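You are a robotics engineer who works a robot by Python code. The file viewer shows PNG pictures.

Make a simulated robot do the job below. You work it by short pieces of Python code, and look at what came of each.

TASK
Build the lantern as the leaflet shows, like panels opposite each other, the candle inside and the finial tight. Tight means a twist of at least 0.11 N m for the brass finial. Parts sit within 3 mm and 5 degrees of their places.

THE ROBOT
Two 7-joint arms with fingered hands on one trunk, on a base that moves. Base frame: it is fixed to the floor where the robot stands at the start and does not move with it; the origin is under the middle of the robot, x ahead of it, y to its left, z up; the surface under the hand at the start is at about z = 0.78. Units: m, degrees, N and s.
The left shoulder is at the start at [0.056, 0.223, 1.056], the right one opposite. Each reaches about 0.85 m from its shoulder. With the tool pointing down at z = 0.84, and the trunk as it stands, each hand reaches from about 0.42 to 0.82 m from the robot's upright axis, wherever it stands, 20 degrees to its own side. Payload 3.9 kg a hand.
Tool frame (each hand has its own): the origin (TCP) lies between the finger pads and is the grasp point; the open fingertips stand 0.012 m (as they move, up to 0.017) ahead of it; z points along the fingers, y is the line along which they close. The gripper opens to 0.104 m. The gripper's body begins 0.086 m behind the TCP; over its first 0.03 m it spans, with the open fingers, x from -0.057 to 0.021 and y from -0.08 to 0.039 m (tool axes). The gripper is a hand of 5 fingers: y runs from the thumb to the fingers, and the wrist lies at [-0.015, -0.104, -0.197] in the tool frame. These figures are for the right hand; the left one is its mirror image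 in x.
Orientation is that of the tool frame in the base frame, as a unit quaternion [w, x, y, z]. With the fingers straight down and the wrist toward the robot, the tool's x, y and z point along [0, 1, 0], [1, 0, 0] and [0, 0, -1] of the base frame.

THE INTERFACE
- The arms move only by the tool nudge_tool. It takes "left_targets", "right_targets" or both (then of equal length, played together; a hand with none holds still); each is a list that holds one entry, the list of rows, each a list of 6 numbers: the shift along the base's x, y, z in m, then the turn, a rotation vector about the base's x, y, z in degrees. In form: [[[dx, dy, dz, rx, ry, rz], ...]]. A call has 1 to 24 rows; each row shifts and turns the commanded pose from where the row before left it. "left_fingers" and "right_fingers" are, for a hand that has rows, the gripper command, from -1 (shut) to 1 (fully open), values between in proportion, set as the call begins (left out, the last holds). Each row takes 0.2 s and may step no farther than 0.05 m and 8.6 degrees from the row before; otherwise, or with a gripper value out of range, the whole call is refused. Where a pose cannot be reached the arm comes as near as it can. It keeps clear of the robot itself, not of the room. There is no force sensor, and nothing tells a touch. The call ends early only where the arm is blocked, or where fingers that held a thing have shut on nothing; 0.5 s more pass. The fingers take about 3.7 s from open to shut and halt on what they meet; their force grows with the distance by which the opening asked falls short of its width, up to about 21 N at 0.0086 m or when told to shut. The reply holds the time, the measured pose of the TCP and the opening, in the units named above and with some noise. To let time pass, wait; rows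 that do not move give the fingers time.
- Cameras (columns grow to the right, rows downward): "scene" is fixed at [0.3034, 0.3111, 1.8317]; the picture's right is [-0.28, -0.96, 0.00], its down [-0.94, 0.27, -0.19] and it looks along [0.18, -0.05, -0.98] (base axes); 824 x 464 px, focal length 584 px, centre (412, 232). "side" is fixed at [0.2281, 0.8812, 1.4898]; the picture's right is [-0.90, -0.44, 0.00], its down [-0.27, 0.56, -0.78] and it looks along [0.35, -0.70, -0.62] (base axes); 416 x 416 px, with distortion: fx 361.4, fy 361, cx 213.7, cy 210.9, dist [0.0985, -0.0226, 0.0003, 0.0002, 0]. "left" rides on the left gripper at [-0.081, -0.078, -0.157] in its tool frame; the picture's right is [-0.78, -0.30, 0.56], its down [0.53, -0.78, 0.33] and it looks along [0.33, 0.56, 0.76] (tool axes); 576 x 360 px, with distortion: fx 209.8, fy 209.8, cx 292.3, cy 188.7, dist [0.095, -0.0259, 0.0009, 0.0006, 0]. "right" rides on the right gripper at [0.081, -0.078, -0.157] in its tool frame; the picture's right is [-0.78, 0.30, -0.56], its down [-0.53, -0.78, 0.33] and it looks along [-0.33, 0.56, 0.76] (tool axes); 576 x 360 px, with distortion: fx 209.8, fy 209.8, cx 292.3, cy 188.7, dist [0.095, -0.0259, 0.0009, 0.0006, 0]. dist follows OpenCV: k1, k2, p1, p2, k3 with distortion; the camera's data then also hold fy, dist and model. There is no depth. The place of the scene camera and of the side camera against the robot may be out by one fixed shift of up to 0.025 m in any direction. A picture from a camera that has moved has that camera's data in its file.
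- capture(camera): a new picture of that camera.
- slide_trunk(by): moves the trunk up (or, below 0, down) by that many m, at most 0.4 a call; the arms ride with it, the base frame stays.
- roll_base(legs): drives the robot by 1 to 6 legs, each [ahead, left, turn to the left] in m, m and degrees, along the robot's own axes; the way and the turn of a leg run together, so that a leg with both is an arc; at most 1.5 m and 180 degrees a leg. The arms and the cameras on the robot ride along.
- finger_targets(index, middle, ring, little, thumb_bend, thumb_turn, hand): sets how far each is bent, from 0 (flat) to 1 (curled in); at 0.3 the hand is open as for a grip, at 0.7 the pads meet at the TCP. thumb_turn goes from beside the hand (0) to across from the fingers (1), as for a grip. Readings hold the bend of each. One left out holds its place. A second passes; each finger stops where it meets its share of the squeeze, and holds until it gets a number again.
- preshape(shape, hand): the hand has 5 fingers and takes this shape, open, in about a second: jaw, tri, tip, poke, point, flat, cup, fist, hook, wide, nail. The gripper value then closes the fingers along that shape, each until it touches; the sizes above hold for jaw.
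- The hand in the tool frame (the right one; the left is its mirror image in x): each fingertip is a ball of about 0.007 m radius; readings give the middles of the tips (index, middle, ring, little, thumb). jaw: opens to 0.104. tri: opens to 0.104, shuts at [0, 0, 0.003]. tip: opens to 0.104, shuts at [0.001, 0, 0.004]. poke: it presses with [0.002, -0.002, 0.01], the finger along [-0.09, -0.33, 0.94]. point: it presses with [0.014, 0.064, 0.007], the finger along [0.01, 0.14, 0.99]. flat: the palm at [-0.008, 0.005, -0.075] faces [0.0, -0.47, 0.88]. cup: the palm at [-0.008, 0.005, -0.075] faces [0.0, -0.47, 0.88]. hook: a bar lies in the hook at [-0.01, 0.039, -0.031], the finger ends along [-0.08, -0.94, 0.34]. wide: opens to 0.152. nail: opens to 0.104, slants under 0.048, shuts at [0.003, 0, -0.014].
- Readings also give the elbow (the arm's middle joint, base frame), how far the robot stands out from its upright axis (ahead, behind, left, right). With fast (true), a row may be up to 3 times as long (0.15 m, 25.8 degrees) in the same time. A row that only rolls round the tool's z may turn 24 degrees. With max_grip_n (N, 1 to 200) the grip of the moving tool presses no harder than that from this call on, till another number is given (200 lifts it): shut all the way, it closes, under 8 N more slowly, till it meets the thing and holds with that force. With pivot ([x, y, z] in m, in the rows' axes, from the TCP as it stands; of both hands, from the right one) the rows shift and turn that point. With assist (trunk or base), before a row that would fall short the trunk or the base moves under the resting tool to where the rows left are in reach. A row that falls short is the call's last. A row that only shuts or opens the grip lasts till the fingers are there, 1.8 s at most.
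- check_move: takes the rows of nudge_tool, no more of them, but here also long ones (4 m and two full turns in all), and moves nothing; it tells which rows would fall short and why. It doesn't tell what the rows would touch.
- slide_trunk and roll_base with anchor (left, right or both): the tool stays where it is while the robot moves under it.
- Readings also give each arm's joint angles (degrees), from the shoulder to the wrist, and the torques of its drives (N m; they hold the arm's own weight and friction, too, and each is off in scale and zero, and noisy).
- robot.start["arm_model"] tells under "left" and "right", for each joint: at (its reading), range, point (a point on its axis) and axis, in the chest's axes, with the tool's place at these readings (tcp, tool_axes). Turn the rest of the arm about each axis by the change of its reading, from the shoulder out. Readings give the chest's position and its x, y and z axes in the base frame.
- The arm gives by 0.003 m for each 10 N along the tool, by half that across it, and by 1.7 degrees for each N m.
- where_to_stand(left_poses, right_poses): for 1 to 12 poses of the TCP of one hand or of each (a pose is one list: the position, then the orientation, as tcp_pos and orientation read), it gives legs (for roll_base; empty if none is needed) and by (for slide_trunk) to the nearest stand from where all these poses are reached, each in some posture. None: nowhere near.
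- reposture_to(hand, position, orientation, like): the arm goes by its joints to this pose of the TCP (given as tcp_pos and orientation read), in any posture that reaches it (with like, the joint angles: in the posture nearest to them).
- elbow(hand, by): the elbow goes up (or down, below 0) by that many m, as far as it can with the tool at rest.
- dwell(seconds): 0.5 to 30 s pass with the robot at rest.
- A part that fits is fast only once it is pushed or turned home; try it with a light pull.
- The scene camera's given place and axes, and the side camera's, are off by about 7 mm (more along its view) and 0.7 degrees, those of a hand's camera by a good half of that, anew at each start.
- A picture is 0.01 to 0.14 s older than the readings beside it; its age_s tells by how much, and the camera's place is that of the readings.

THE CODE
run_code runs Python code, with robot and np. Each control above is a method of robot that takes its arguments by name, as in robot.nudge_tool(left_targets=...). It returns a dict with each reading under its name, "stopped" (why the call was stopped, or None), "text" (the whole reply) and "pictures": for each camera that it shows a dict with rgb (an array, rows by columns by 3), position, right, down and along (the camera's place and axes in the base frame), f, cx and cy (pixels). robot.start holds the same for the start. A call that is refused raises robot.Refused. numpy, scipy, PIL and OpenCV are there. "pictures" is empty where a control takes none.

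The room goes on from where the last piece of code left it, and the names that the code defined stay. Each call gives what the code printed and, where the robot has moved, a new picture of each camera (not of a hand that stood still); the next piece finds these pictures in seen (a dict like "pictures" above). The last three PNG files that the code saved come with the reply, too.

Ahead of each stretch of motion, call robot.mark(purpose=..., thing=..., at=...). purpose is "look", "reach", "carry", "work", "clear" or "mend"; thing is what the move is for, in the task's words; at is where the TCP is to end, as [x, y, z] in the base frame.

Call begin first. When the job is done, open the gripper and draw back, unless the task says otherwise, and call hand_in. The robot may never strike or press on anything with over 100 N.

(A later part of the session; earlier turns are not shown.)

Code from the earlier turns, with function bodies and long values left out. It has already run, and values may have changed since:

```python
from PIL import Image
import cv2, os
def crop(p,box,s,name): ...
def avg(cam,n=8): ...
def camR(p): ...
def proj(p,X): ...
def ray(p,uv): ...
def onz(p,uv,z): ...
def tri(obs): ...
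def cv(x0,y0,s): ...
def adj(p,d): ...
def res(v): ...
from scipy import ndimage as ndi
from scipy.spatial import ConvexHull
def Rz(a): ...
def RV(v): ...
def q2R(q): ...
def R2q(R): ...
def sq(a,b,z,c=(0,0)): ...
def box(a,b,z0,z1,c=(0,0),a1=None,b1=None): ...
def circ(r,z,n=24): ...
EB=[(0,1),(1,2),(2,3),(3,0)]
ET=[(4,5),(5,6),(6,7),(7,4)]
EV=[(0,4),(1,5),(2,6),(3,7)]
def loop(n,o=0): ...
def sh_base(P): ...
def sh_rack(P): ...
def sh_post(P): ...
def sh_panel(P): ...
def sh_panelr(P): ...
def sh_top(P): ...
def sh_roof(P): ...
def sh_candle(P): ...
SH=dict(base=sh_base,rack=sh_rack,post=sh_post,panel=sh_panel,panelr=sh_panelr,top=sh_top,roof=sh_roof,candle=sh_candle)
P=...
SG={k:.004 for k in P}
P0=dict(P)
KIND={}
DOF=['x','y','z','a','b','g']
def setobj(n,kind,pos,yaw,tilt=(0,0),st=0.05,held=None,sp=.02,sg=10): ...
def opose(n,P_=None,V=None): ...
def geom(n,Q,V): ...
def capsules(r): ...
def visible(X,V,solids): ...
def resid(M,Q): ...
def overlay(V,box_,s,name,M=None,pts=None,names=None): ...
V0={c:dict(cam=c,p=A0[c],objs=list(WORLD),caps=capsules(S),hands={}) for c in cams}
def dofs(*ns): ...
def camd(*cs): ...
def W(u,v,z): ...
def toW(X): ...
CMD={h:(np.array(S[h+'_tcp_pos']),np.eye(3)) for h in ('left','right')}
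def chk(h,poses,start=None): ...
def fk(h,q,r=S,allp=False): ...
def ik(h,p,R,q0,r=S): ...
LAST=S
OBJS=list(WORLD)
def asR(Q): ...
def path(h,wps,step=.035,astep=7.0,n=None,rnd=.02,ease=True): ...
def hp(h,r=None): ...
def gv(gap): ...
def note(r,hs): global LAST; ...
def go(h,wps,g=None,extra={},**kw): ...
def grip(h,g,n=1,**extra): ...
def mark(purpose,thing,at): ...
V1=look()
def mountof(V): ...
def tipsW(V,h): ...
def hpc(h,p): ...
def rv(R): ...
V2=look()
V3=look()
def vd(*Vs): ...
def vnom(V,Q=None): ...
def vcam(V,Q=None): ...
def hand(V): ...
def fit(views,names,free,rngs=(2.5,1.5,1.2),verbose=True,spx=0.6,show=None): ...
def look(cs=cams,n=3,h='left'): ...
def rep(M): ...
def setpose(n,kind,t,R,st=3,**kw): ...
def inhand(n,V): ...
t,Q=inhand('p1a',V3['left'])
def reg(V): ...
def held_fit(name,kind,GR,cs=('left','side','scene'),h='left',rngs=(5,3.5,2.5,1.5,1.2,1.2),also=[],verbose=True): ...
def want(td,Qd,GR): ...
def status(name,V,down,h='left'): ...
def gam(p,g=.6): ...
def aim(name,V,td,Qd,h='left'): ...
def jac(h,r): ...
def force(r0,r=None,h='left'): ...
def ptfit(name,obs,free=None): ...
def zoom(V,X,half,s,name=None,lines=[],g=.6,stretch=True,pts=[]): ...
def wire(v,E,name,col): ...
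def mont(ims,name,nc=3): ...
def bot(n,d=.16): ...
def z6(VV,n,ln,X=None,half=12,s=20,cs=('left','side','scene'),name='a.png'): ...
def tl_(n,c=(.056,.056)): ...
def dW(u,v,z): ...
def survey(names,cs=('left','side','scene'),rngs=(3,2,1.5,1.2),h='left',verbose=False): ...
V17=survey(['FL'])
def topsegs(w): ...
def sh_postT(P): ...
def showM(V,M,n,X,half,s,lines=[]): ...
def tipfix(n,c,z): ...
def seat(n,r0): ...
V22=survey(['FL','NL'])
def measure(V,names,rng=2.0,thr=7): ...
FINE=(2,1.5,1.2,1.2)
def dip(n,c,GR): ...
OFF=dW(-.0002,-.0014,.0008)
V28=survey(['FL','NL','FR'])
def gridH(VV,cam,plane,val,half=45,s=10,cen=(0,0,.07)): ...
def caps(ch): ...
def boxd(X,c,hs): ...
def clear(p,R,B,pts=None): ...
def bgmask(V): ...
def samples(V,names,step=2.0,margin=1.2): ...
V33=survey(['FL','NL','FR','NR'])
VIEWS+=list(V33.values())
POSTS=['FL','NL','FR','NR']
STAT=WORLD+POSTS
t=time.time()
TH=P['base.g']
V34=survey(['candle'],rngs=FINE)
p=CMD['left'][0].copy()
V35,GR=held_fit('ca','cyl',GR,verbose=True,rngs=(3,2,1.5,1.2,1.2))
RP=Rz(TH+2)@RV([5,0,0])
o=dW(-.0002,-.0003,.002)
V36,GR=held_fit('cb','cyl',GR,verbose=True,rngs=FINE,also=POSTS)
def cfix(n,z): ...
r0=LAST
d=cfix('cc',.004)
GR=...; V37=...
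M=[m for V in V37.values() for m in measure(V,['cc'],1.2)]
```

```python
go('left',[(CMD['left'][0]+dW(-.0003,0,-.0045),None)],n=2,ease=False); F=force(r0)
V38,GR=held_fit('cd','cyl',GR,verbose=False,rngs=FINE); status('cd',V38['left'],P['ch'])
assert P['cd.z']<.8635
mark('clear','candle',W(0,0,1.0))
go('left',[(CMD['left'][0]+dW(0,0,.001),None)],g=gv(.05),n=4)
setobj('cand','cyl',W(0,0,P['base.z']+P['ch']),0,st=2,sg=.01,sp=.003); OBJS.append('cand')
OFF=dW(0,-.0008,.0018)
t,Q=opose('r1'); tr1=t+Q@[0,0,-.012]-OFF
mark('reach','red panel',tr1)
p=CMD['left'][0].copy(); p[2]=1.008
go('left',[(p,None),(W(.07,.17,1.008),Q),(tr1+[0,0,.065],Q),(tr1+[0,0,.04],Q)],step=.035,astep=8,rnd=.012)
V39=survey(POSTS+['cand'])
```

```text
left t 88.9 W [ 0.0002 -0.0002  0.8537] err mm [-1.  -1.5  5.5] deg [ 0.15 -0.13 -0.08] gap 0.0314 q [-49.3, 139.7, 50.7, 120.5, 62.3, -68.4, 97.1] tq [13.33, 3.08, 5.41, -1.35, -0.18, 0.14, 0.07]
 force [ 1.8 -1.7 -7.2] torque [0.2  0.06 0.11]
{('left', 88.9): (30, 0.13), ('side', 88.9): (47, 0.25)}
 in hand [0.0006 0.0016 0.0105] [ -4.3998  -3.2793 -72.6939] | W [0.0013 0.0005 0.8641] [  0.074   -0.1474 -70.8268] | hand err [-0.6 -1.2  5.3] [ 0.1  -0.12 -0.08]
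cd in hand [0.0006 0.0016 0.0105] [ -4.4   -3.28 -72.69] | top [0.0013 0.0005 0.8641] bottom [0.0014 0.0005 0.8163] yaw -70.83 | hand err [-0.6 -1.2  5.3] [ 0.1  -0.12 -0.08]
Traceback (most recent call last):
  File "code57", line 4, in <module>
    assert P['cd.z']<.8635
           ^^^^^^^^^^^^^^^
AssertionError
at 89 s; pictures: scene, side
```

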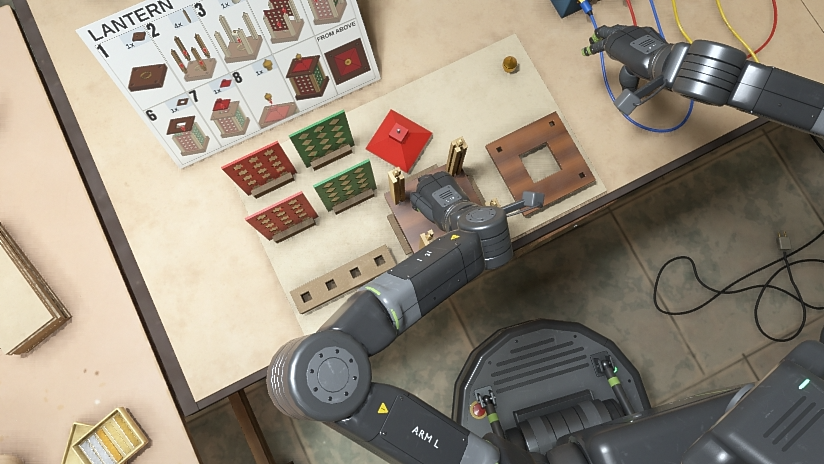

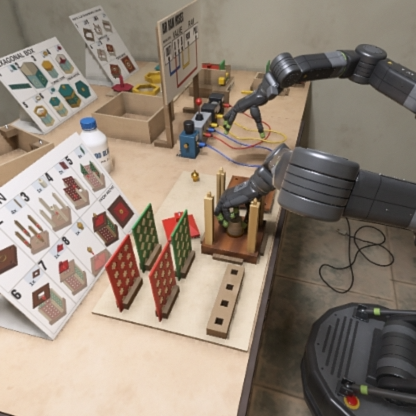

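```python
mark('clear','candle',W(0,0,1.0))
go('left',[(CMD['left'][0]+dW(0,0,.0025),None)],g=gv(.05),n=4)
setobj('cand','cyl',W(0,0,P['base.z']+P['ch']),0,st=2,sg=.01,sp=.003); OBJS.append('cand')
OFF=dW(0,-.0008,.0018)
t,Q=opose('r1'); tr1=t+Q@[0,0,-.012]-OFF
mark('reach','red panel',tr1)
p=CMD['left'][0].copy(); p[2]=1.008
go('left',[(p,None),(W(.07,.17,1.008),Q),(tr1+[0,0,.065],Q),(tr1+[0,0,.04],Q)],step=.035,astep=8,rnd=.012)
V39=survey(POSTS+['cand'])
M=[m for V in V39.values() for m in measure(V,['cand'],1.2)]
mont([showM(V39[k],M,'cand',bot('cand',.02),h_,240//h_) for k,h_ in (('left',48),('side',20),('scene',24))],'a.png')
```

```text
left t 92.0 W [0.001  0.0008 0.8527] err mm [-0.4 -0.4  2. ] deg [ 0.03  0.26 -0.06] gap 0.0496 q [-49.2, 139.7, 50.5, 120.5, 62.3, -68.3, 97.0] tq [16.09, 1.93, 7.29, -1.59, -0.56, -0.14, 0.07]
left t 96.1 W [0.106  0.2481 0.9604] err mm [ 0.7 -2.4  1.7] deg [-0.08 -0.3   0.11] gap 0.0496 q [-38.5, 111.6, 53.5, 87.8, 88.1, -62.8, 29.1] tq [13.49, 9.25, 9.42, -1.8, -0.13, 0.59, 0.06]
FL top [0.0554 0.0561 0.9645] bot [0.0562 0.056  0.8145] yaw -88.8 {('left', 96.1): (48, 0.16), ('side', 96.1): (16, 0.16), ('scene', 96.1): (44, 0.12)}
NL top [-0.056   0.0559  0.963 ] bot [-0.0561  0.056   0.813 ] yaw -1.14 {('side', 96.1): (1, 0.02), ('scene', 96.1): (34, 0.11)}
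FR top [ 0.0557 -0.0557  0.9633] bot [ 0.056  -0.056   0.8133] yaw -89.13 {('scene', 96.1): (59, 0.12)}
NR top [-0.0562 -0.0559  0.9636] bot [-0.0561 -0.0561  0.8136] yaw -0.66 {('scene', 96.1): (56, 0.15)}
cand top [0.0008 0.0006 0.8628] bot [ 0.0009 -0.0006  0.7128] yaw -10.75 {('left', 96.1): (1, 0.03), ('scene', 96.1): (90, 0.09)}
hand [0.1061 0.2503 0.9602] err [ 0.4 -0.3  1.6] [-0.15 -0.34 -0.09]
code20:6: RuntimeWarning: invalid value encountered in divide
  if stretch: lo,hi=np.percentile(a,[.5,99.5]); a=(a-lo)/(hi-lo)
code20:7: RuntimeWarning: invalid value encountered in cast
  a=cv2.resize(a,None,fx=s,fy=s,interpolation=cv2.INTER_CUBIC); im=Image.fromarray((np.clip(a,0,1)*255).astype(np.uint8)); d=ImageDraw.Draw(im)
at 96 s; pictures: scene, left, side, a.png
```

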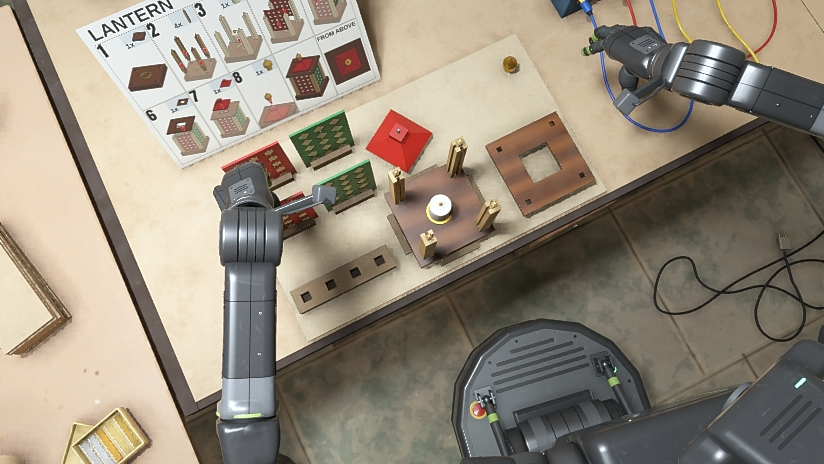

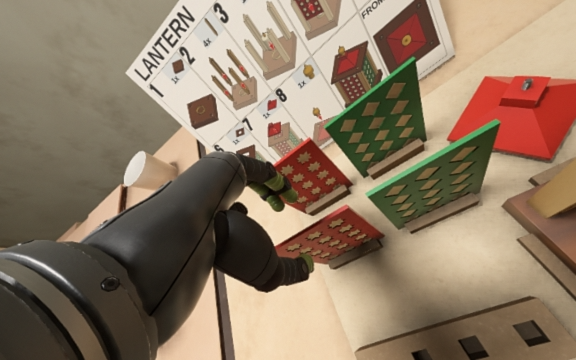

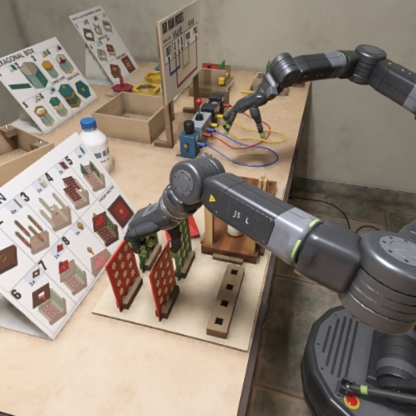

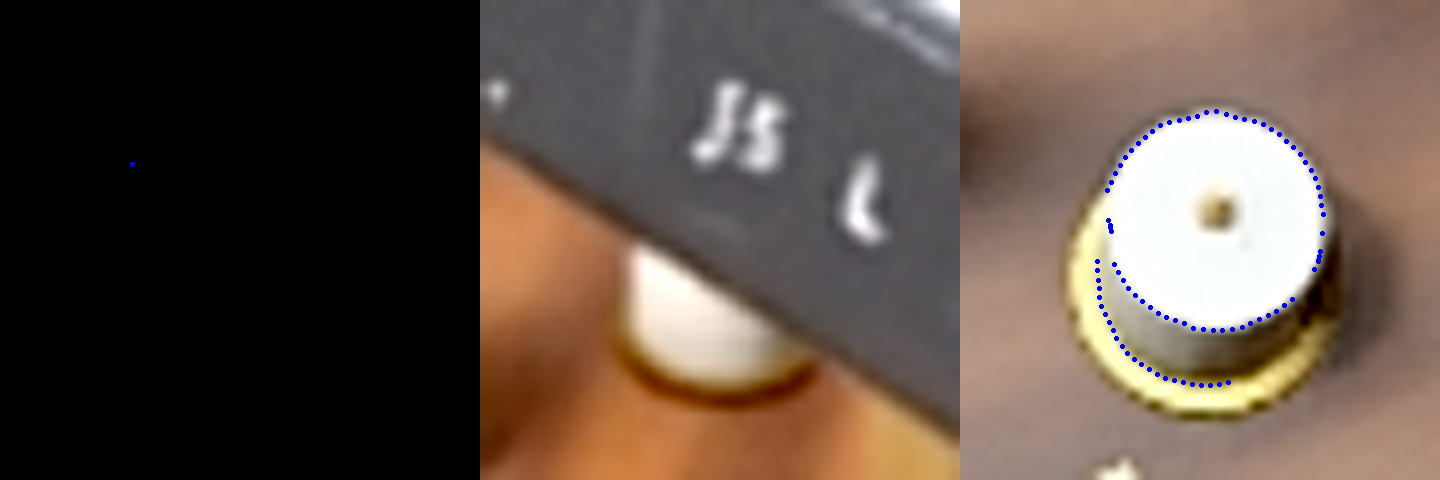

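```python
for k,v,s in (('gw',.0052,.001),('gd',.005,.001),('qw',.008,.001),('qh',.009,.002),('qt',.003,.001),('qz',.016,.002)): P[k]=P0[k]=v; SG[k]=s
def bx(x0,x1,y0,y1,z0,z1): return box(x1-x0,y1-y0,z0,z1,((x0+x1)/2,(y0+y1)/2))
def sh_postG(P):
    a=P['pw']/2; g=P['gw']/2; d=a-P['gd']; L=P['pl']
    o=np.array([(a,a),(-a,a),(-a,-a),(-g,-a),(-g,-d),(g,-d),(g,-a),(a,-a),(a,-g),(d,-g),(d,g),(a,g)]); top=np.c_[o,np.zeros(12)]; btm=np.c_[o,np.full(12,-L)]
    return [(top,loop(12),False),(np.r_[top,btm],[(i,i+12) for i in (0,1,2,3,6,7,8,11)],False),(btm,[(0,1),(1,2),(2,3),(6,7),(7,8),(11,0)],False),
      (bx(-a,d,-d,a,-L,0),[],True),(bx(-a,a,g,a,-L,0),[],True),(bx(-a,-g,-a,a,-L,0),[],True),(bx(g,a,-a,-g,-L,0),[],True),
      (box(P['qw'],P['qw'],0,P['qh']),EB+EV+ET,True),(box(P['qw'],P['qw'],P['qh'],P['qz'],a1=P['qt'],b1=P['qt']),EV+ET,True)]
SH['postG']=sh_postG
for n,dy in (('p2',0),('p3',-90),('p4',90),('NL',0),('FL',0),('FR',-90),('NR',90)):
    t,Q=opose(n); setpose(n,'postG',t,Q@Rz(dy),st=2,sg=4,sp=.003)
Vs=[V['left'] for V in (V1,V2,V3,V17,V22,V28,V36,V37)]+[V39['scene'],V28['side'],V0['scene']]
ns=['p2','p3','p4']+POSTS
M=fit(Vs,STAT,dofs(*ns)+['pw','gw','gd','qw','qh','qt','qz']+vd(*Vs),rngs=(4,3,2,1.5,1.2,1.2),show=ns+['dims'])
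mont([showM(V3['left'],M,'p3',bot('p3',0),36,10),showM(V3['left'],M,'p4',bot('p4',0),45,8)],'a.png')
overlay(V37['left'],(140,20,400,330),4,'b.png')
crop(gam(V34['left']['p']),(420,220,520,320),9,'c.png')
```

```text
n 15355 med|e| 0.122
p2 x=429.94(0.15) y=422.84(0.14) z=957.85(0.33) a=0.12(0.07) b=-0.09(0.08) g=11.51(0.31)
p3 x=439.06(0.10) y=375.97(0.06) z=957.50(0.19) a=0.02(0.06) b=0.03(0.03) g=-78.80(0.19)
p4 x=447.99(0.08) y=328.86(0.05) z=957.68(0.12) a=-0.05(0.04) b=-0.02(0.03) g=100.64(0.13)
FL x=547.61(0.10) y=266.56(0.06) z=963.34(0.09) a=0.05(0.06) b=-0.02(0.04) g=-78.67(0.20)
NL x=437.57(0.08) y=245.57(0.07) z=963.71(0.19) a=-0.04(0.04) b=-0.03(0.04) g=10.01(0.16)
FR x=568.35(0.11) y=156.55(0.06) z=963.29(0.08) a=0.00(0.03) b=0.05(0.06) g=-168.94(0.14)
NR x=458.31(0.07) y=135.30(0.10) z=963.37(0.11) a=-0.01(0.03) b=0.00(0.04) g=99.93(0.11)
dims pw=19.67(0.02) gw=5.18(0.03) gd=4.65(0.12) qw=7.95(0.03) qh=10.11(0.04) qt=3.15(0.04) qz=16.14(0.04)
at 96 s; pictures: a.png, b.png, c.png
```

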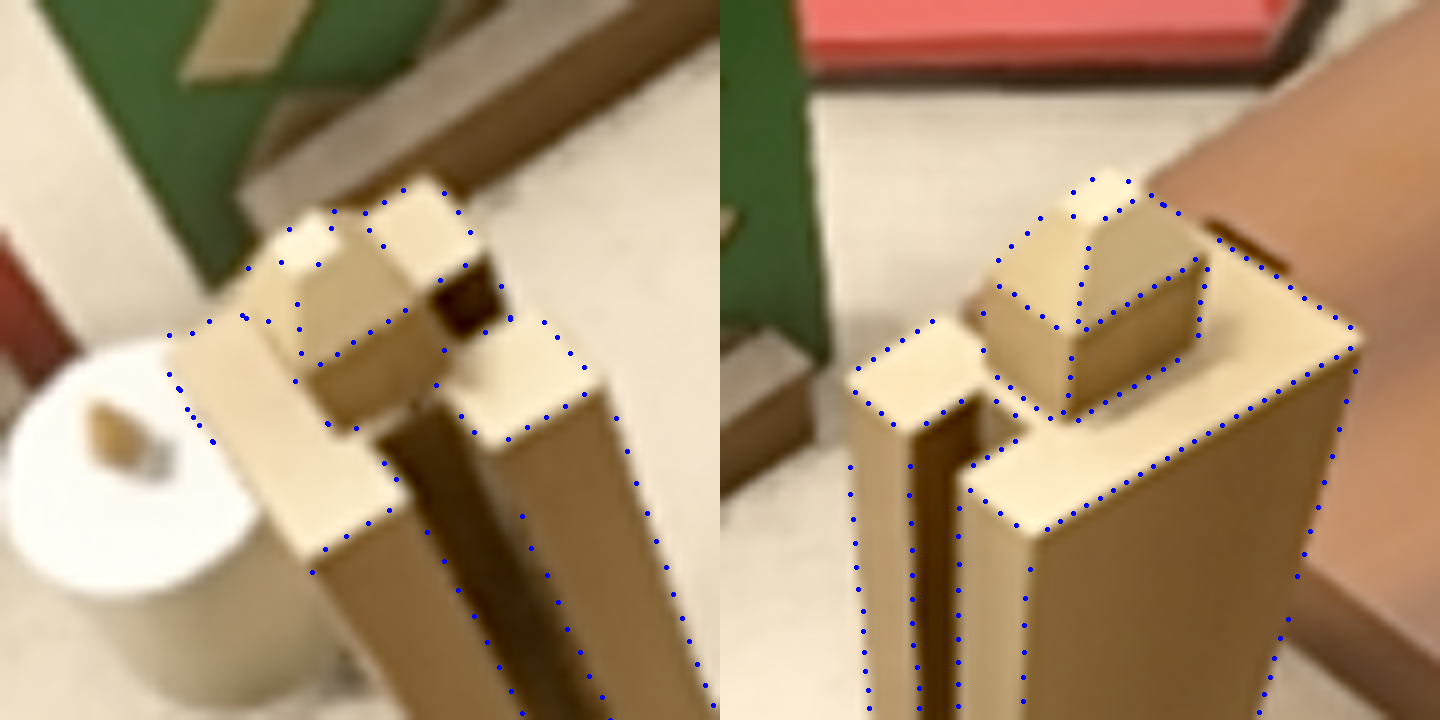

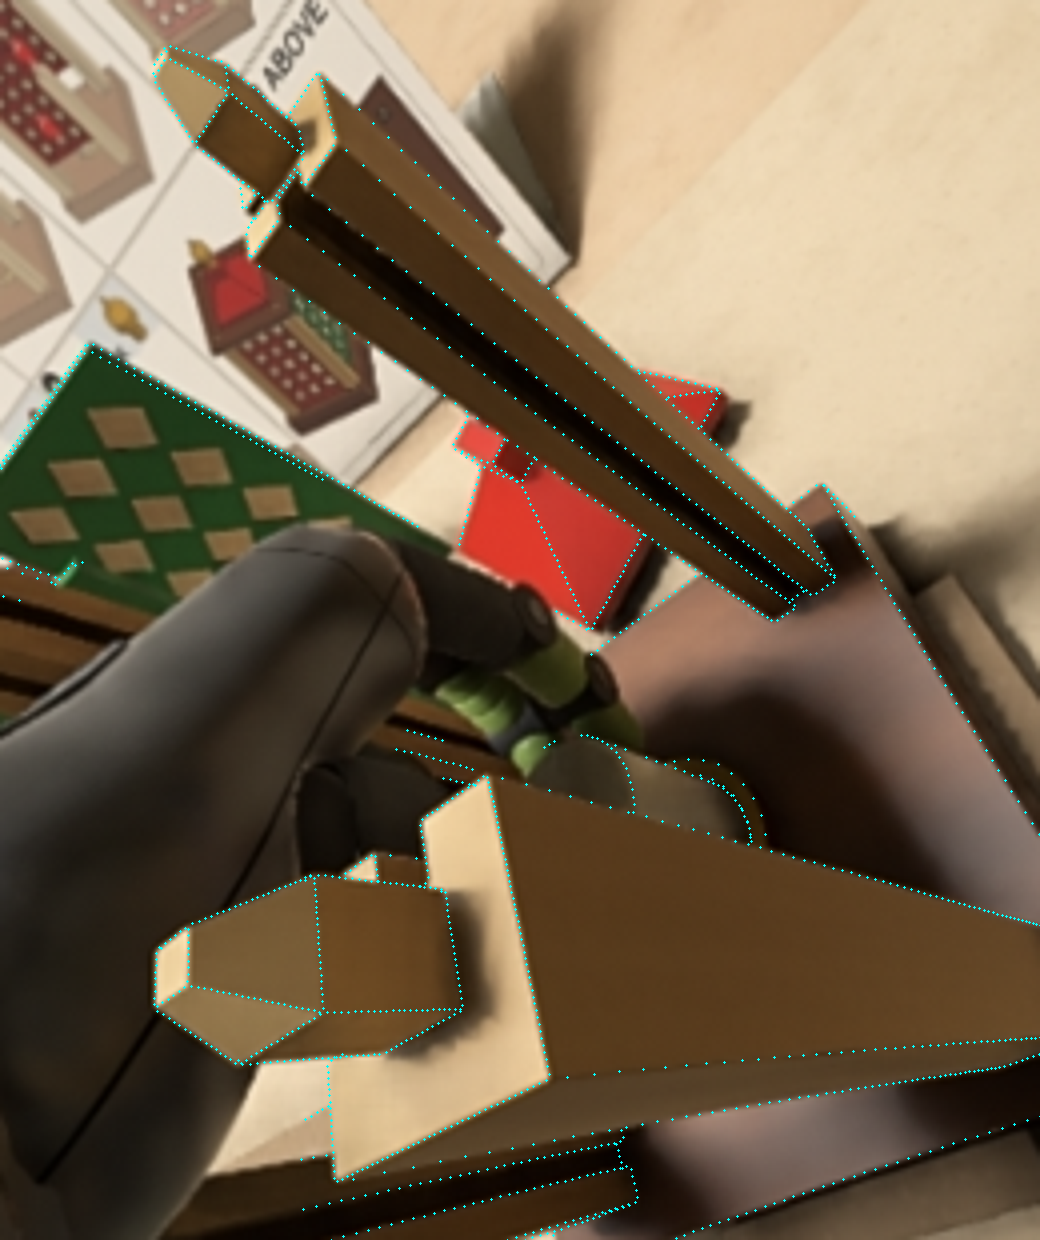

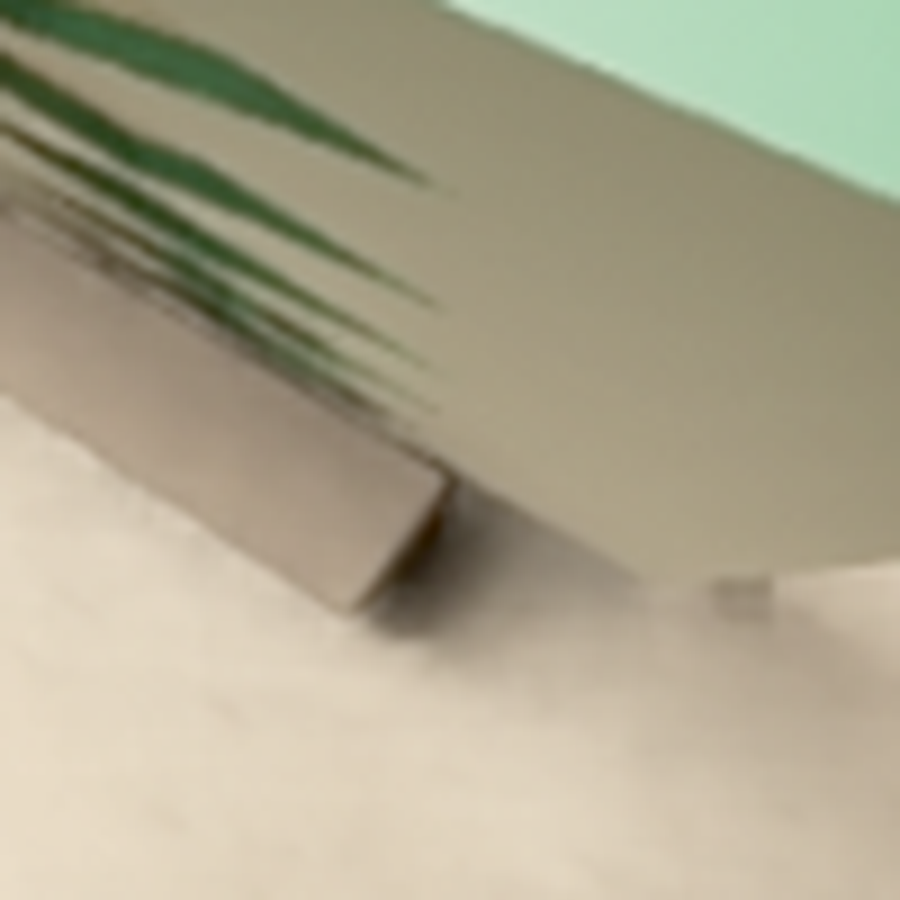

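```python
VIEWS+=list(V39.values())
SH['panel']=lambda P:[(box(P['nt'],P['nw'],-P['nh'],0),ET+EV+EB,True)]
p,R=hand(V39['left']); OFF=p-CMD['left'][0]
t,Q=opose('r1'); g=t+Q@[0,-.006,-.010]-OFF
go('left',[(g,TH)],g=gv(.022),step=.012)
V40=survey(['r1'],rngs=FINE); GR=inhand('r1',V40['left']); print(GR[0],rv(GR[1]))
grip('left',-1,n=1)
if LAST['left_finger_gap']>.004: grip('left',-1,n=1)
OBJS.remove('r1')
V41,GR=held_fit('r1a','panelr',GR,verbose=False,rngs=(5,3.5,2.5,1.5,1.2))
overlay(V41['left'],(220,160,420,300),6,'a.png')
```

```text
left t 97.5 W [0.1041 0.2416 0.9241] err mm [-0.8 -2.7  3.2] deg [-0.23 -0.1  -0.13] gap 0.0228 q [-40.6, 109.3, 51.0, 93.0, 82.4, -56.8, 34.7] tq [13.34, 8.49, 9.79, -1.56, -0.17, 0.46, -0.03]
r1 top [0.1071 0.2499 0.931 ] bot [0.0993 0.25   0.7812] yaw 0.0 {('left', 97.5): (58, 0.14), ('side', 97.5): (8, 0.2), ('scene', 97.5): (27, 0.15)}
hand [0.1037 0.2426 0.9234] err [-1.7 -1.5  2.5] [-0.23 -0.14 -0.07]
[0.0034 0.0073 0.0077] [0.2359 3.1157 0.0733]
left t 99.3 W [0.1046 0.2417 0.9236] err mm [-0.3 -2.5  2.7] deg [-0.23 -0.1  -0.13] gap 0.0017 q [-40.7, 109.4, 50.9, 92.9, 82.4, -56.7, 34.7] tq [13.95, 7.99, 9.74, -1.2, -0.24, 0.51, -0.02]
[0.7, 0.71, 0.99, 1.0, 0.68, 1.0] [[-0.0095, 0.0048, 0.004], [0.0083, 0.0054, 0.0029], [0.025, -0.0067, -0.0606], [0.0356, -0.0084, -0.067], [0.0005, -0.0084, 0.0021]]
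{('left', 99.3): (36, 0.15), ('side', 99.3): (11, 0.72), ('scene', 99.3): (25, 0.24)}
 in hand [0.004  0.0079 0.0049] [-0.509   4.0997  0.1178] | W [0.1083 0.2507 0.9278] [-0.7173  3.9601  0.0607] | hand err [-1.2 -1.3  2.1] [-0.21 -0.14 -0.05]
at 99 s; pictures: scene, left, side, a.png
```

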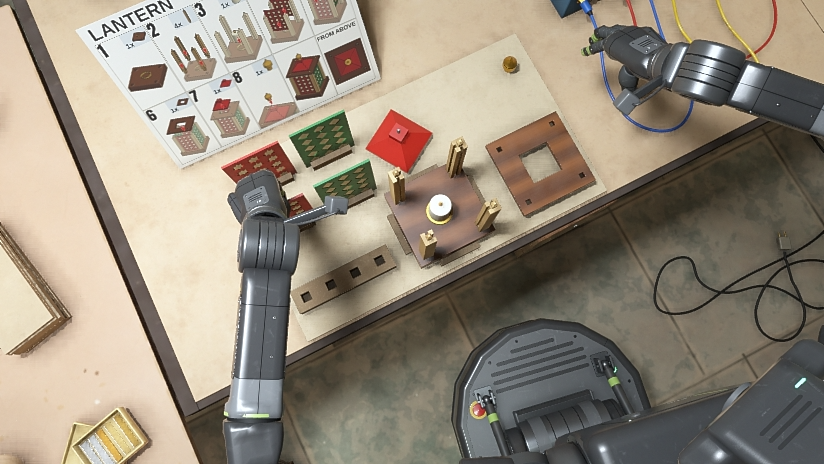

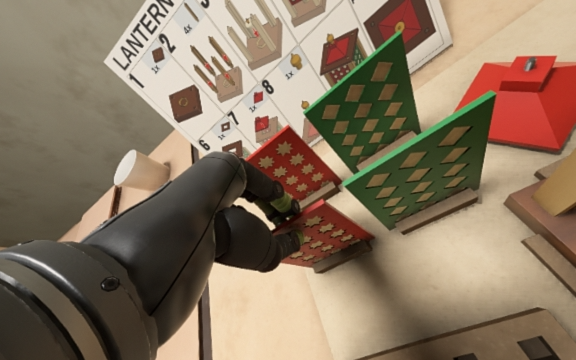

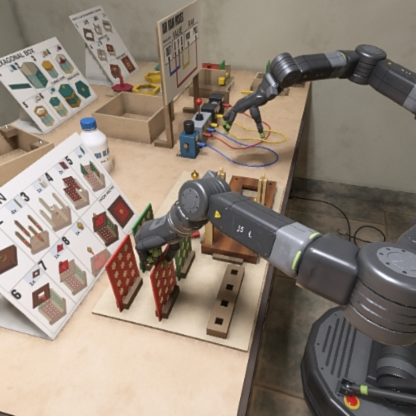

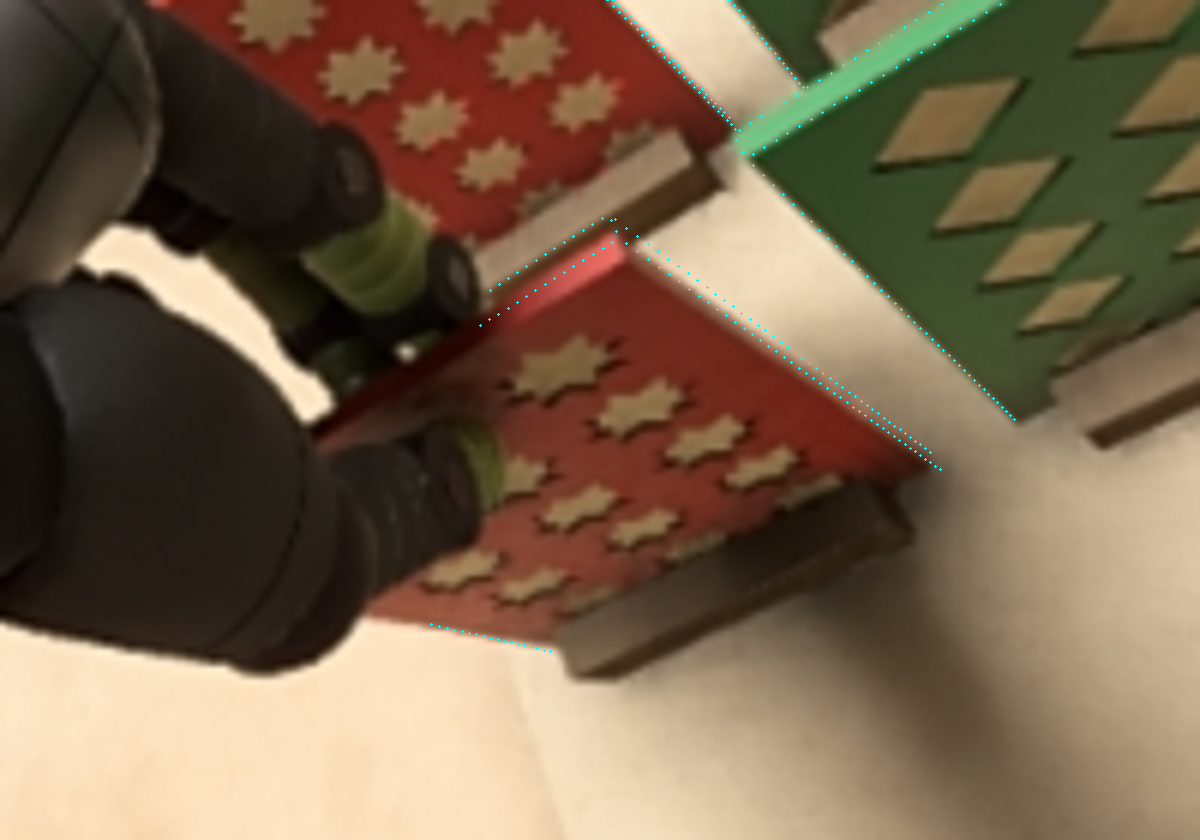

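```python
def rect(V,n,s=5,side=-1):
    t,Q=opose(n); yy,zz=np.meshgrid(.055-(np.arange(110*s)+.5)/s/1000,.005-(np.arange(160*s)+.5)/s/1000)
    X=np.stack([np.full(yy.shape,side*P['nt']/2),yy,zz],-1).reshape(-1,3)@Q.T+t; u=proj(vcam(V),X).reshape(*yy.shape,2).astype(np.float32)-.5
    return Image.fromarray(cv2.remap(V['p']['rgb'],u[...,0],u[...,1],cv2.INTER_CUBIC))
mont([rect(V33['left'],'r2'),rect(V39['left'],'g2'),rect(V22['left'],'g1')],'a.png')
```

```text
at 99 s; pictures: a.png
```

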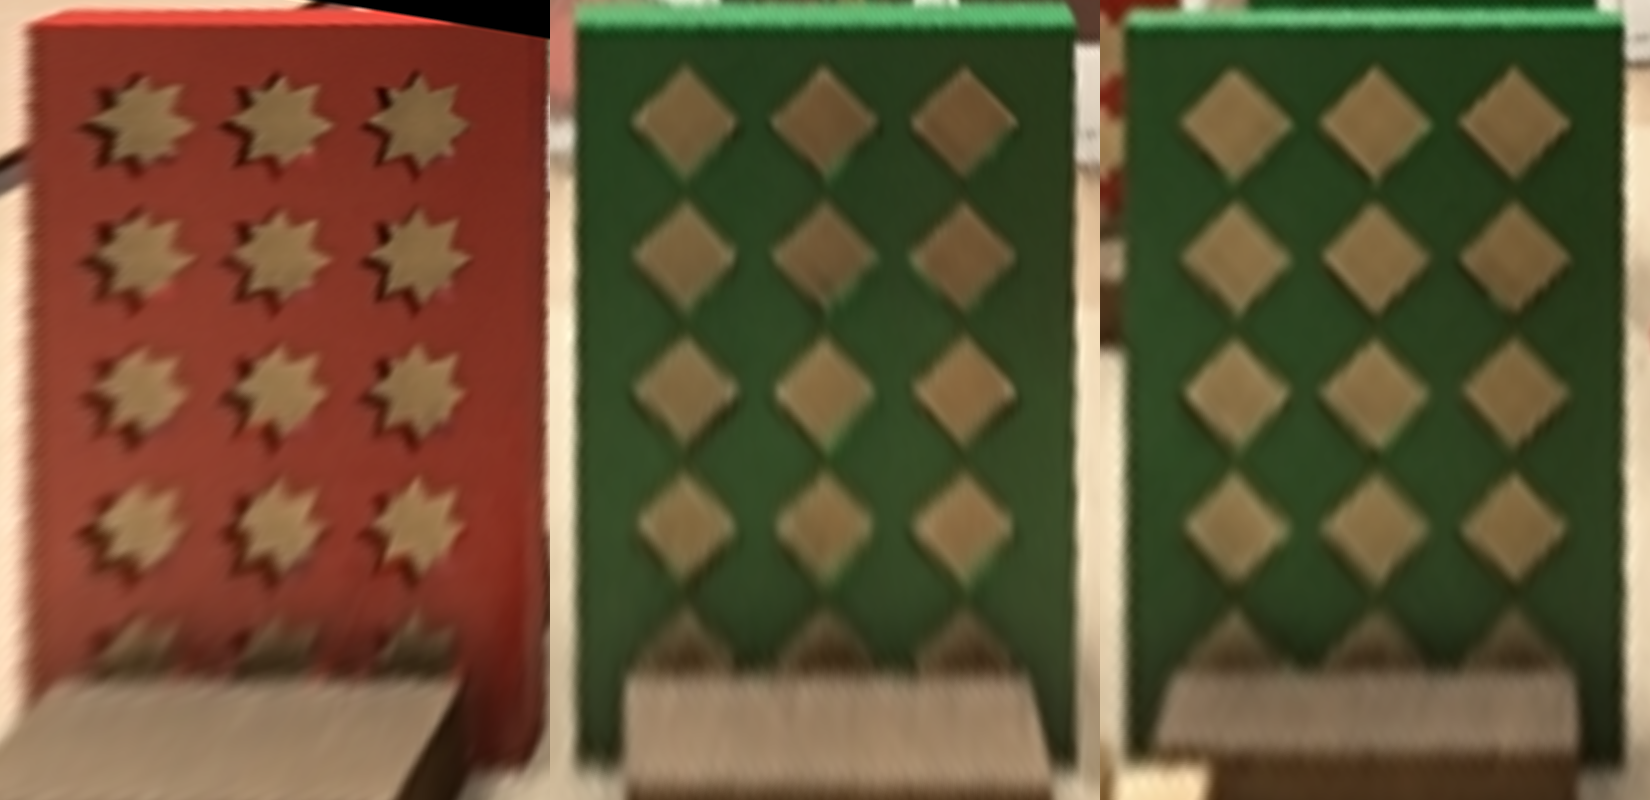

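```python
for k,v,s in (('ny',.028,.001),('nz',.0272,.001),('n0',.0744,.002),('nd',.0008,.0005)): P[k]=P0[k]=v; SG[k]=s
def blobs(P): return np.array([[sd*(P['nt']/2-P['nd']),j*P['ny'],-P['n0']-i*P['nz']] for sd in (-1,1) for i in range(-2,3) for j in (-1,0,1)])
SH['panel']=lambda P:[(box(P['nt'],P['nw'],-P['nh'],0),ET+EV+EB,True),(blobs(P),[],False)]
SH['panelr']=lambda P:[(box(P['nt'],P['nw'],-P['nh'],0),ET+EV,True),(blobs(P),[],False),(box(.03,.085,-P['nh'],-P['nh']+.025),[],True)]
def tanness(V,red):
    k='tan%d'%red
    if k not in V:
        a=(V['p'].get('fl',V['p']['rgb'])/255.)**1.5
        V[k]=(a[...,1]-.17*a[...,0]-.5*a[...,2]) if red else (a[...,0]-.4*a[...,1]-.4*a[...,2])
    return V[k]
def blobvis(V,n):
    t,Q=opose(n); cam=vcam(V); B=blobs(P); cl=Q.T@(cam['position']-t)
    sol=[ConvexHull(g[0]).equations for m in V['objs'] for k,g in enumerate(geom(m,P,V)) if g[2] and not(m==n and k==0)]
    ring=np.array([[0,np.cos(a)*.0115,np.sin(a)*.012] for a in np.arange(8)*np.pi/4]); idx=np.arange(15)+(15 if cl[0]>0 else 0)
    X=((B[idx][:,None]+ring).reshape(-1,3))@Q.T+t; u=proj(cam,X); H,W_=V['p']['rgb'].shape[:2]; cc=(X-cam['position'])@camR(cam).T
    ok=visible(X,V,sol)&(u[:,0]>2)&(u[:,0]<W_-2)&(u[:,1]>2)&(u[:,1]<H-2)&(cc[:,2]>.02)&(np.hypot(cc[:,0],cc[:,1])<1.6*cc[:,2])
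    return idx[ok.reshape(-1,8).all(1)]
def blobmeas(V,n):
    t,Q=opose(n); cam=vcam(V); B=blobs(P); T=tanness(V,n[0] in 'rR'); rows=[]
    yy,zz=np.meshgrid(np.linspace(-.0135,.0135,37),np.linspace(-.0135,.0135,37)); cell=np.stack([0*yy,yy,zz],-1).reshape(-1,3); rr=np.hypot(cell[:,1],cell[:,2])
    for i in blobvis(V,n):
        u=proj(cam,(B[i]+np.array([[0,0,0],[0,.027,0],[0,0,.027]]))@Q.T+t)
        if np.linalg.svd(u[1:]-u[0])[1][1]<3.0: continue
        c=np.zeros(3)
        for it in range(4):
            u=proj(cam,(B[i]+c+cell)@Q.T+t); v=ndi.map_coordinates(T,[u[:,1]-.5,u[:,0]-.5],order=1); lo,hi=np.percentile(v,[20,95])
            if hi-lo<.015: break
            w=np.clip(((v-lo)/(hi-lo)-.35)/.4,0,1)*(rr<.0138); c=c+(w@cell)/(w.sum()+1e-9)
        else:
            if np.linalg.norm(c)<.012: rows.append((i+8,proj(cam,Q@(B[i]+c)+t)[0]))
    if not rows: return []
    I=np.repeat([r[0] for r in rows],2); ut=np.repeat([r[1] for r in rows],2,0)
    return [dict(V=V,n=n,I=I,J=I,T=np.zeros((len(I),1)),nr=np.tile(np.eye(2),(len(rows),1)),ut=ut,w=np.full(len(I),3.),blob=True)]
MEAS1=measure; ONLYBLOB=[False]
def measure(V,names,rng=2.0,thr=7):
    M=[] if ONLYBLOB[0] else MEAS1(V,names,rng,thr)
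    for n in names:
        if n in V['objs'] and KIND[n] in('panel','panelr'): M+=blobmeas(V,n)
    return M
setobj('r1','panelr',[.56086,.46629,.93244],10.77,tilt=(0,2.4),st=.7); SG['r1.a']=.05
PN=['g1','g2','r1','r2']
M=fit(VIEWS,PN,['ny','nz','n0','nd'],rngs=(2,1.2))
M=fit(VIEWS,PN,dofs(*PN)+['ny','nz','n0','nd','nt','nw'],rngs=(1.2,1.2)); rep([m for m in M if 'blob' in m])
def coarse(name,Vs,pin,span=(6,4,3)):
    t0,Q0=opose(name); B=blobs(P); best=None; info=[(vcam(V),ndi.gaussian_filter(tanness(V,name[0] in 'rR'),.6),blobvis(V,name)) for V in Vs]
    offs=np.array([[0,0,0],[0,.014,0],[0,-.014,0],[0,0,.0136],[0,0,-.0136]])
    for b in np.arange(-span[0],span[0]+.01,.4):
      for g in np.arange(-span[1],span[1]+.01,2):
        for a in np.arange(-span[2],span[2]+.01,1.5):
            D=Q0@RV([a,b,g])@Q0.T; t=pin+D@(t0-pin); Q=D@Q0; s=0
            for cam,T,idx in info:
                if len(idx)==0: continue
                u=proj(cam,(B[idx][:,None]+offs).reshape(-1,3)@Q.T+t); v=ndi.map_coordinates(T,[u[:,1]-.5,u[:,0]-.5],order=1).reshape(-1,5); s+=np.sum(v[:,0]-v[:,1:].max(1))
            if best is None or s>best[0]: best=(s,t,Q,(a,b,g))
    setpose(name,KIND[name],best[1],best[2],sp=.003,sg=4); return best[3]
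def panel_fit(name,GR,kind='panel',VV=None,search=True,also=[],cs=('left','side','scene')):
    if VV is None:
        VV=look(cs); fit([V for V in VV.values() if 'id' in V],[n for n in OBJS if n not in also],vd(*VV.values()),rngs=(2.5,1.5),verbose=False)
    Vs=list(VV.values()); p,R=hand(VV['left']); setpose(name,kind,p+R@GR[0],R@GR[1],sp=.003,sg=4)
    for V in Vs:
        if name not in V['objs']: V['objs'].append(name)
    if search: print(' coarse',np.round(coarse(name,Vs,p+R@[-.001,0,-.003]),1))
    ONLYBLOB[0]=True
    try: fit(Vs,[name],dofs(name),rngs=(3,2),verbose=False)
    except Exception as e: print('no blobs',e)
    finally: ONLYBLOB[0]=False
    for n in also:
        for d in DOF: P0[n+'.'+d]=P[n+'.'+d]
    M=fit(Vs,Vs[0]['objs'],dofs(name,*also)+vd(*Vs),rngs=(2,1.5,1.2,1.2),show=[name]); rep([m for m in M if m['n']==name and 'blob' in m]); rep([m for m in M if m['n']==name and 'blob' not in m])
    G=inhand(name,VV['left']); t,Q=opose(name); Z=Rz(P['base.g']).T; p,R=hand(VV['left']); pc,Rc=VV['left']['cmd']['left']
    print(' in hand',G[0],np.round(rv(G[1]),2),'| top',toW(t),'corners',toW(t+Q@[0,.05,-P['nh']]),toW(t+Q@[0,-.05,-P['nh']]),'| hand err',np.round(Z@(p-pc)*1000,1),np.round(Z@rv(R@Rc.T),2))
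    for n in also: print('  ',n,toW(opose(n)[0]))
    VV['left']['M']=M; return VV,G
GR=inhand('r1',V41['left']); GR=(np.r_[-.001,GR[0][1:]],GR[1]); print(GR)
V41,GR=panel_fit('r1a',GR,'panelr',V41)
overlay(V41['left'],(220,160,420,300),6,'a.png',pts=geom('r1a',P,None)[1][0][:15])
```

```text
n 9824 med|e| 0.106
dims ny=27.96(0.02) nz=26.93(0.03) n0=74.18(0.05) nd=0.82(0.03)
n 9798 med|e| 0.103
g1 x=583.29(0.03) y=348.51(0.04) z=932.47(0.04) a=0.02(0.03) b=2.58(0.04) g=10.75(0.03)
g2 x=676.40(0.06) y=366.28(0.04) z=932.77(0.08) a=-0.00(0.03) b=2.57(0.05) g=10.81(0.06)
r1 x=560.91(0.04) y=466.28(0.05) z=932.35(0.07) a=0.01(0.03) b=2.56(0.05) g=10.79(0.05)
r2 x=654.14(0.05) y=484.01(0.05) z=932.58(0.07) a=-0.01(0.03) b=2.57(0.05) g=10.73(0.05)
dims ny=27.96(0.02) nz=26.88(0.03) n0=74.06(0.07) nd=0.85(0.04) nt=4.23(0.03) nw=100.03(0.04)
{('scene', 0.0): (96, 0.05), ('side', 0.0): (96, 0.11), ('left', 0.0): (48, 0.04), ('right', 0.0): (54, 0.15), ('scene', 4.5): (96, 0.05), ('side', 4.5): (88, 0.1), ('left', 4.5): (84, 0.06), ('left', 5.6): (70, 0.07), ('left', 8.1): (70, 0.07), ('side', 8.1): (94, 0.09), ('left', 9.7): (84, 0.05), ('left', 12.9): (26, 0.09), ('side', 12.9): (94, 0.09), ('scene', 12.9): (6, 0.06), ('side', 9.7): (92, 0.1), ('scene', 9.7): (96, 0.05), ('left', 31.2): (58, 0.07), ('side', 31.2): (96, 0.07), ('scene', 31.2): (96, 0.07), ('left', 44.4): (44, 0.1), ('side', 44.4): (96, 0.06), ('scene', 44.4): (96, 0.09), ('left', 62.3): (28, 0.09), ('side', 62.3): (96, 0.06), ('scene', 62.3): (96, 0.12), ('left', 78.0): (38, 0.13), ('side', 78.0): (68, 0.06), ('scene', 78.0): (60, 0.12), ('left', 96.1): (76, 0.11), ('side', 96.1): (56, 0.07), ('scene', 96.1): (40, 0.14)}
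(array([-0.001 ,  0.007 ,  0.0094]), array([[ 0.9989, -0.0014,  0.0472],
       [ 0.0016,  1.    , -0.0037],
       [-0.0472,  0.0038,  0.9989]]))
 coarse [-1.5 -1.2 -2. ]
n 2391 med|e| 0.126
r1a x=558.03(0.24) y=466.09(0.21) z=932.94(0.32) a=-0.26(0.17) b=1.59(0.16) g=10.04(0.23)
{('left', 99.3): (12, 0.05), ('side', 99.3): (18, 0.06)}
{('left', 99.3): (65, 0.11), ('side', 99.3): (4, 0.29), ('scene', 99.3): (24, 0.16)}
 in hand [-0.0009  0.0073  0.01  ] [-0.03  1.74 -0.65] | top [0.1034 0.2501 0.9329] corners [0.0999 0.2995 0.7848] [0.0987 0.1995 0.7852] | hand err [-1.2 -1.3  2.1] [-0.22 -0.14 -0.06]
at 99 s; pictures: a.png
```

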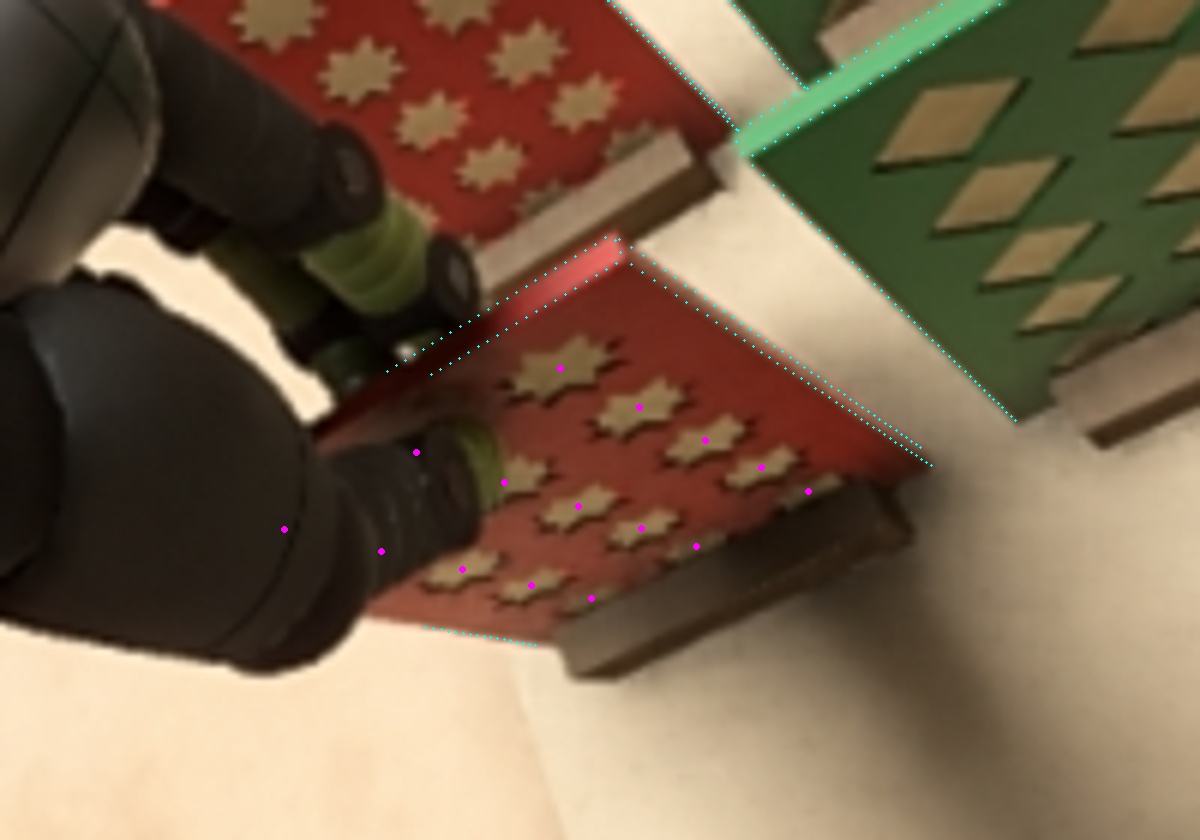

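```python
mark('carry','red panel',W(.056,-.007,.951))
p=CMD['left'][0].copy(); r0=LAST
go('left',[(p+dW(.0006,0,.02),None),(p+dW(.001,0,.05),None)],step=.014,rnd=0); force(r0)
V42,GR=panel_fit('r1b',GR); print(LAST['left_fingertips'])
overlay(V42['left'],(220,160,420,300),6,'a.png',pts=geom('r1b',P,None)[1][0][:15])
```

```text
left t 100.7 W [0.1058 0.2425 0.9724] err mm [-0.3 -1.7  1.5] deg [-0.23 -0.1  -0.13] gap 0.0017 q [-36.0, 111.4, 52.5, 90.0, 86.7, -62.2, 31.4] tq [13.98, 9.5, 9.58, -1.84, -0.17, 0.51, -0.06]
 force [ 2.5 -0.7  0.7] torque [ 0.12  0.6  -0.03]
 coarse [ 1.5  0.8 -2. ]
n 2504 med|e| 0.128
r1b x=560.12(0.18) y=466.11(0.20) z=982.29(0.26) a=-0.05(0.13) b=2.84(0.09) g=8.45(0.16)
{('left', 100.7): (18, 0.09), ('side', 100.7): (24, 0.08)}
{('left', 100.7): (100, 0.13), ('side', 100.7): (27, 0.26), ('scene', 100.7): (14, 0.06)}
 in hand [-0.0001  0.0072  0.01  ] [ 0.24  2.94 -2.23] | top [0.1055 0.2498 0.9823] corners [0.1001 0.2999 0.8344] [0.0961 0.2    0.8345] | hand err [-0.8 -1.5  1.5] [-0.24 -0.1  -0.07]
[[-0.0095, 0.0048, 0.004], [0.0083, 0.0054, 0.0029], [0.0254, -0.0045, -0.0643], [0.0372, -0.0056, -0.0697], [0.0005, -0.0084, 0.0021]]
at 101 s; pictures: scene, left, side, a.png
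```

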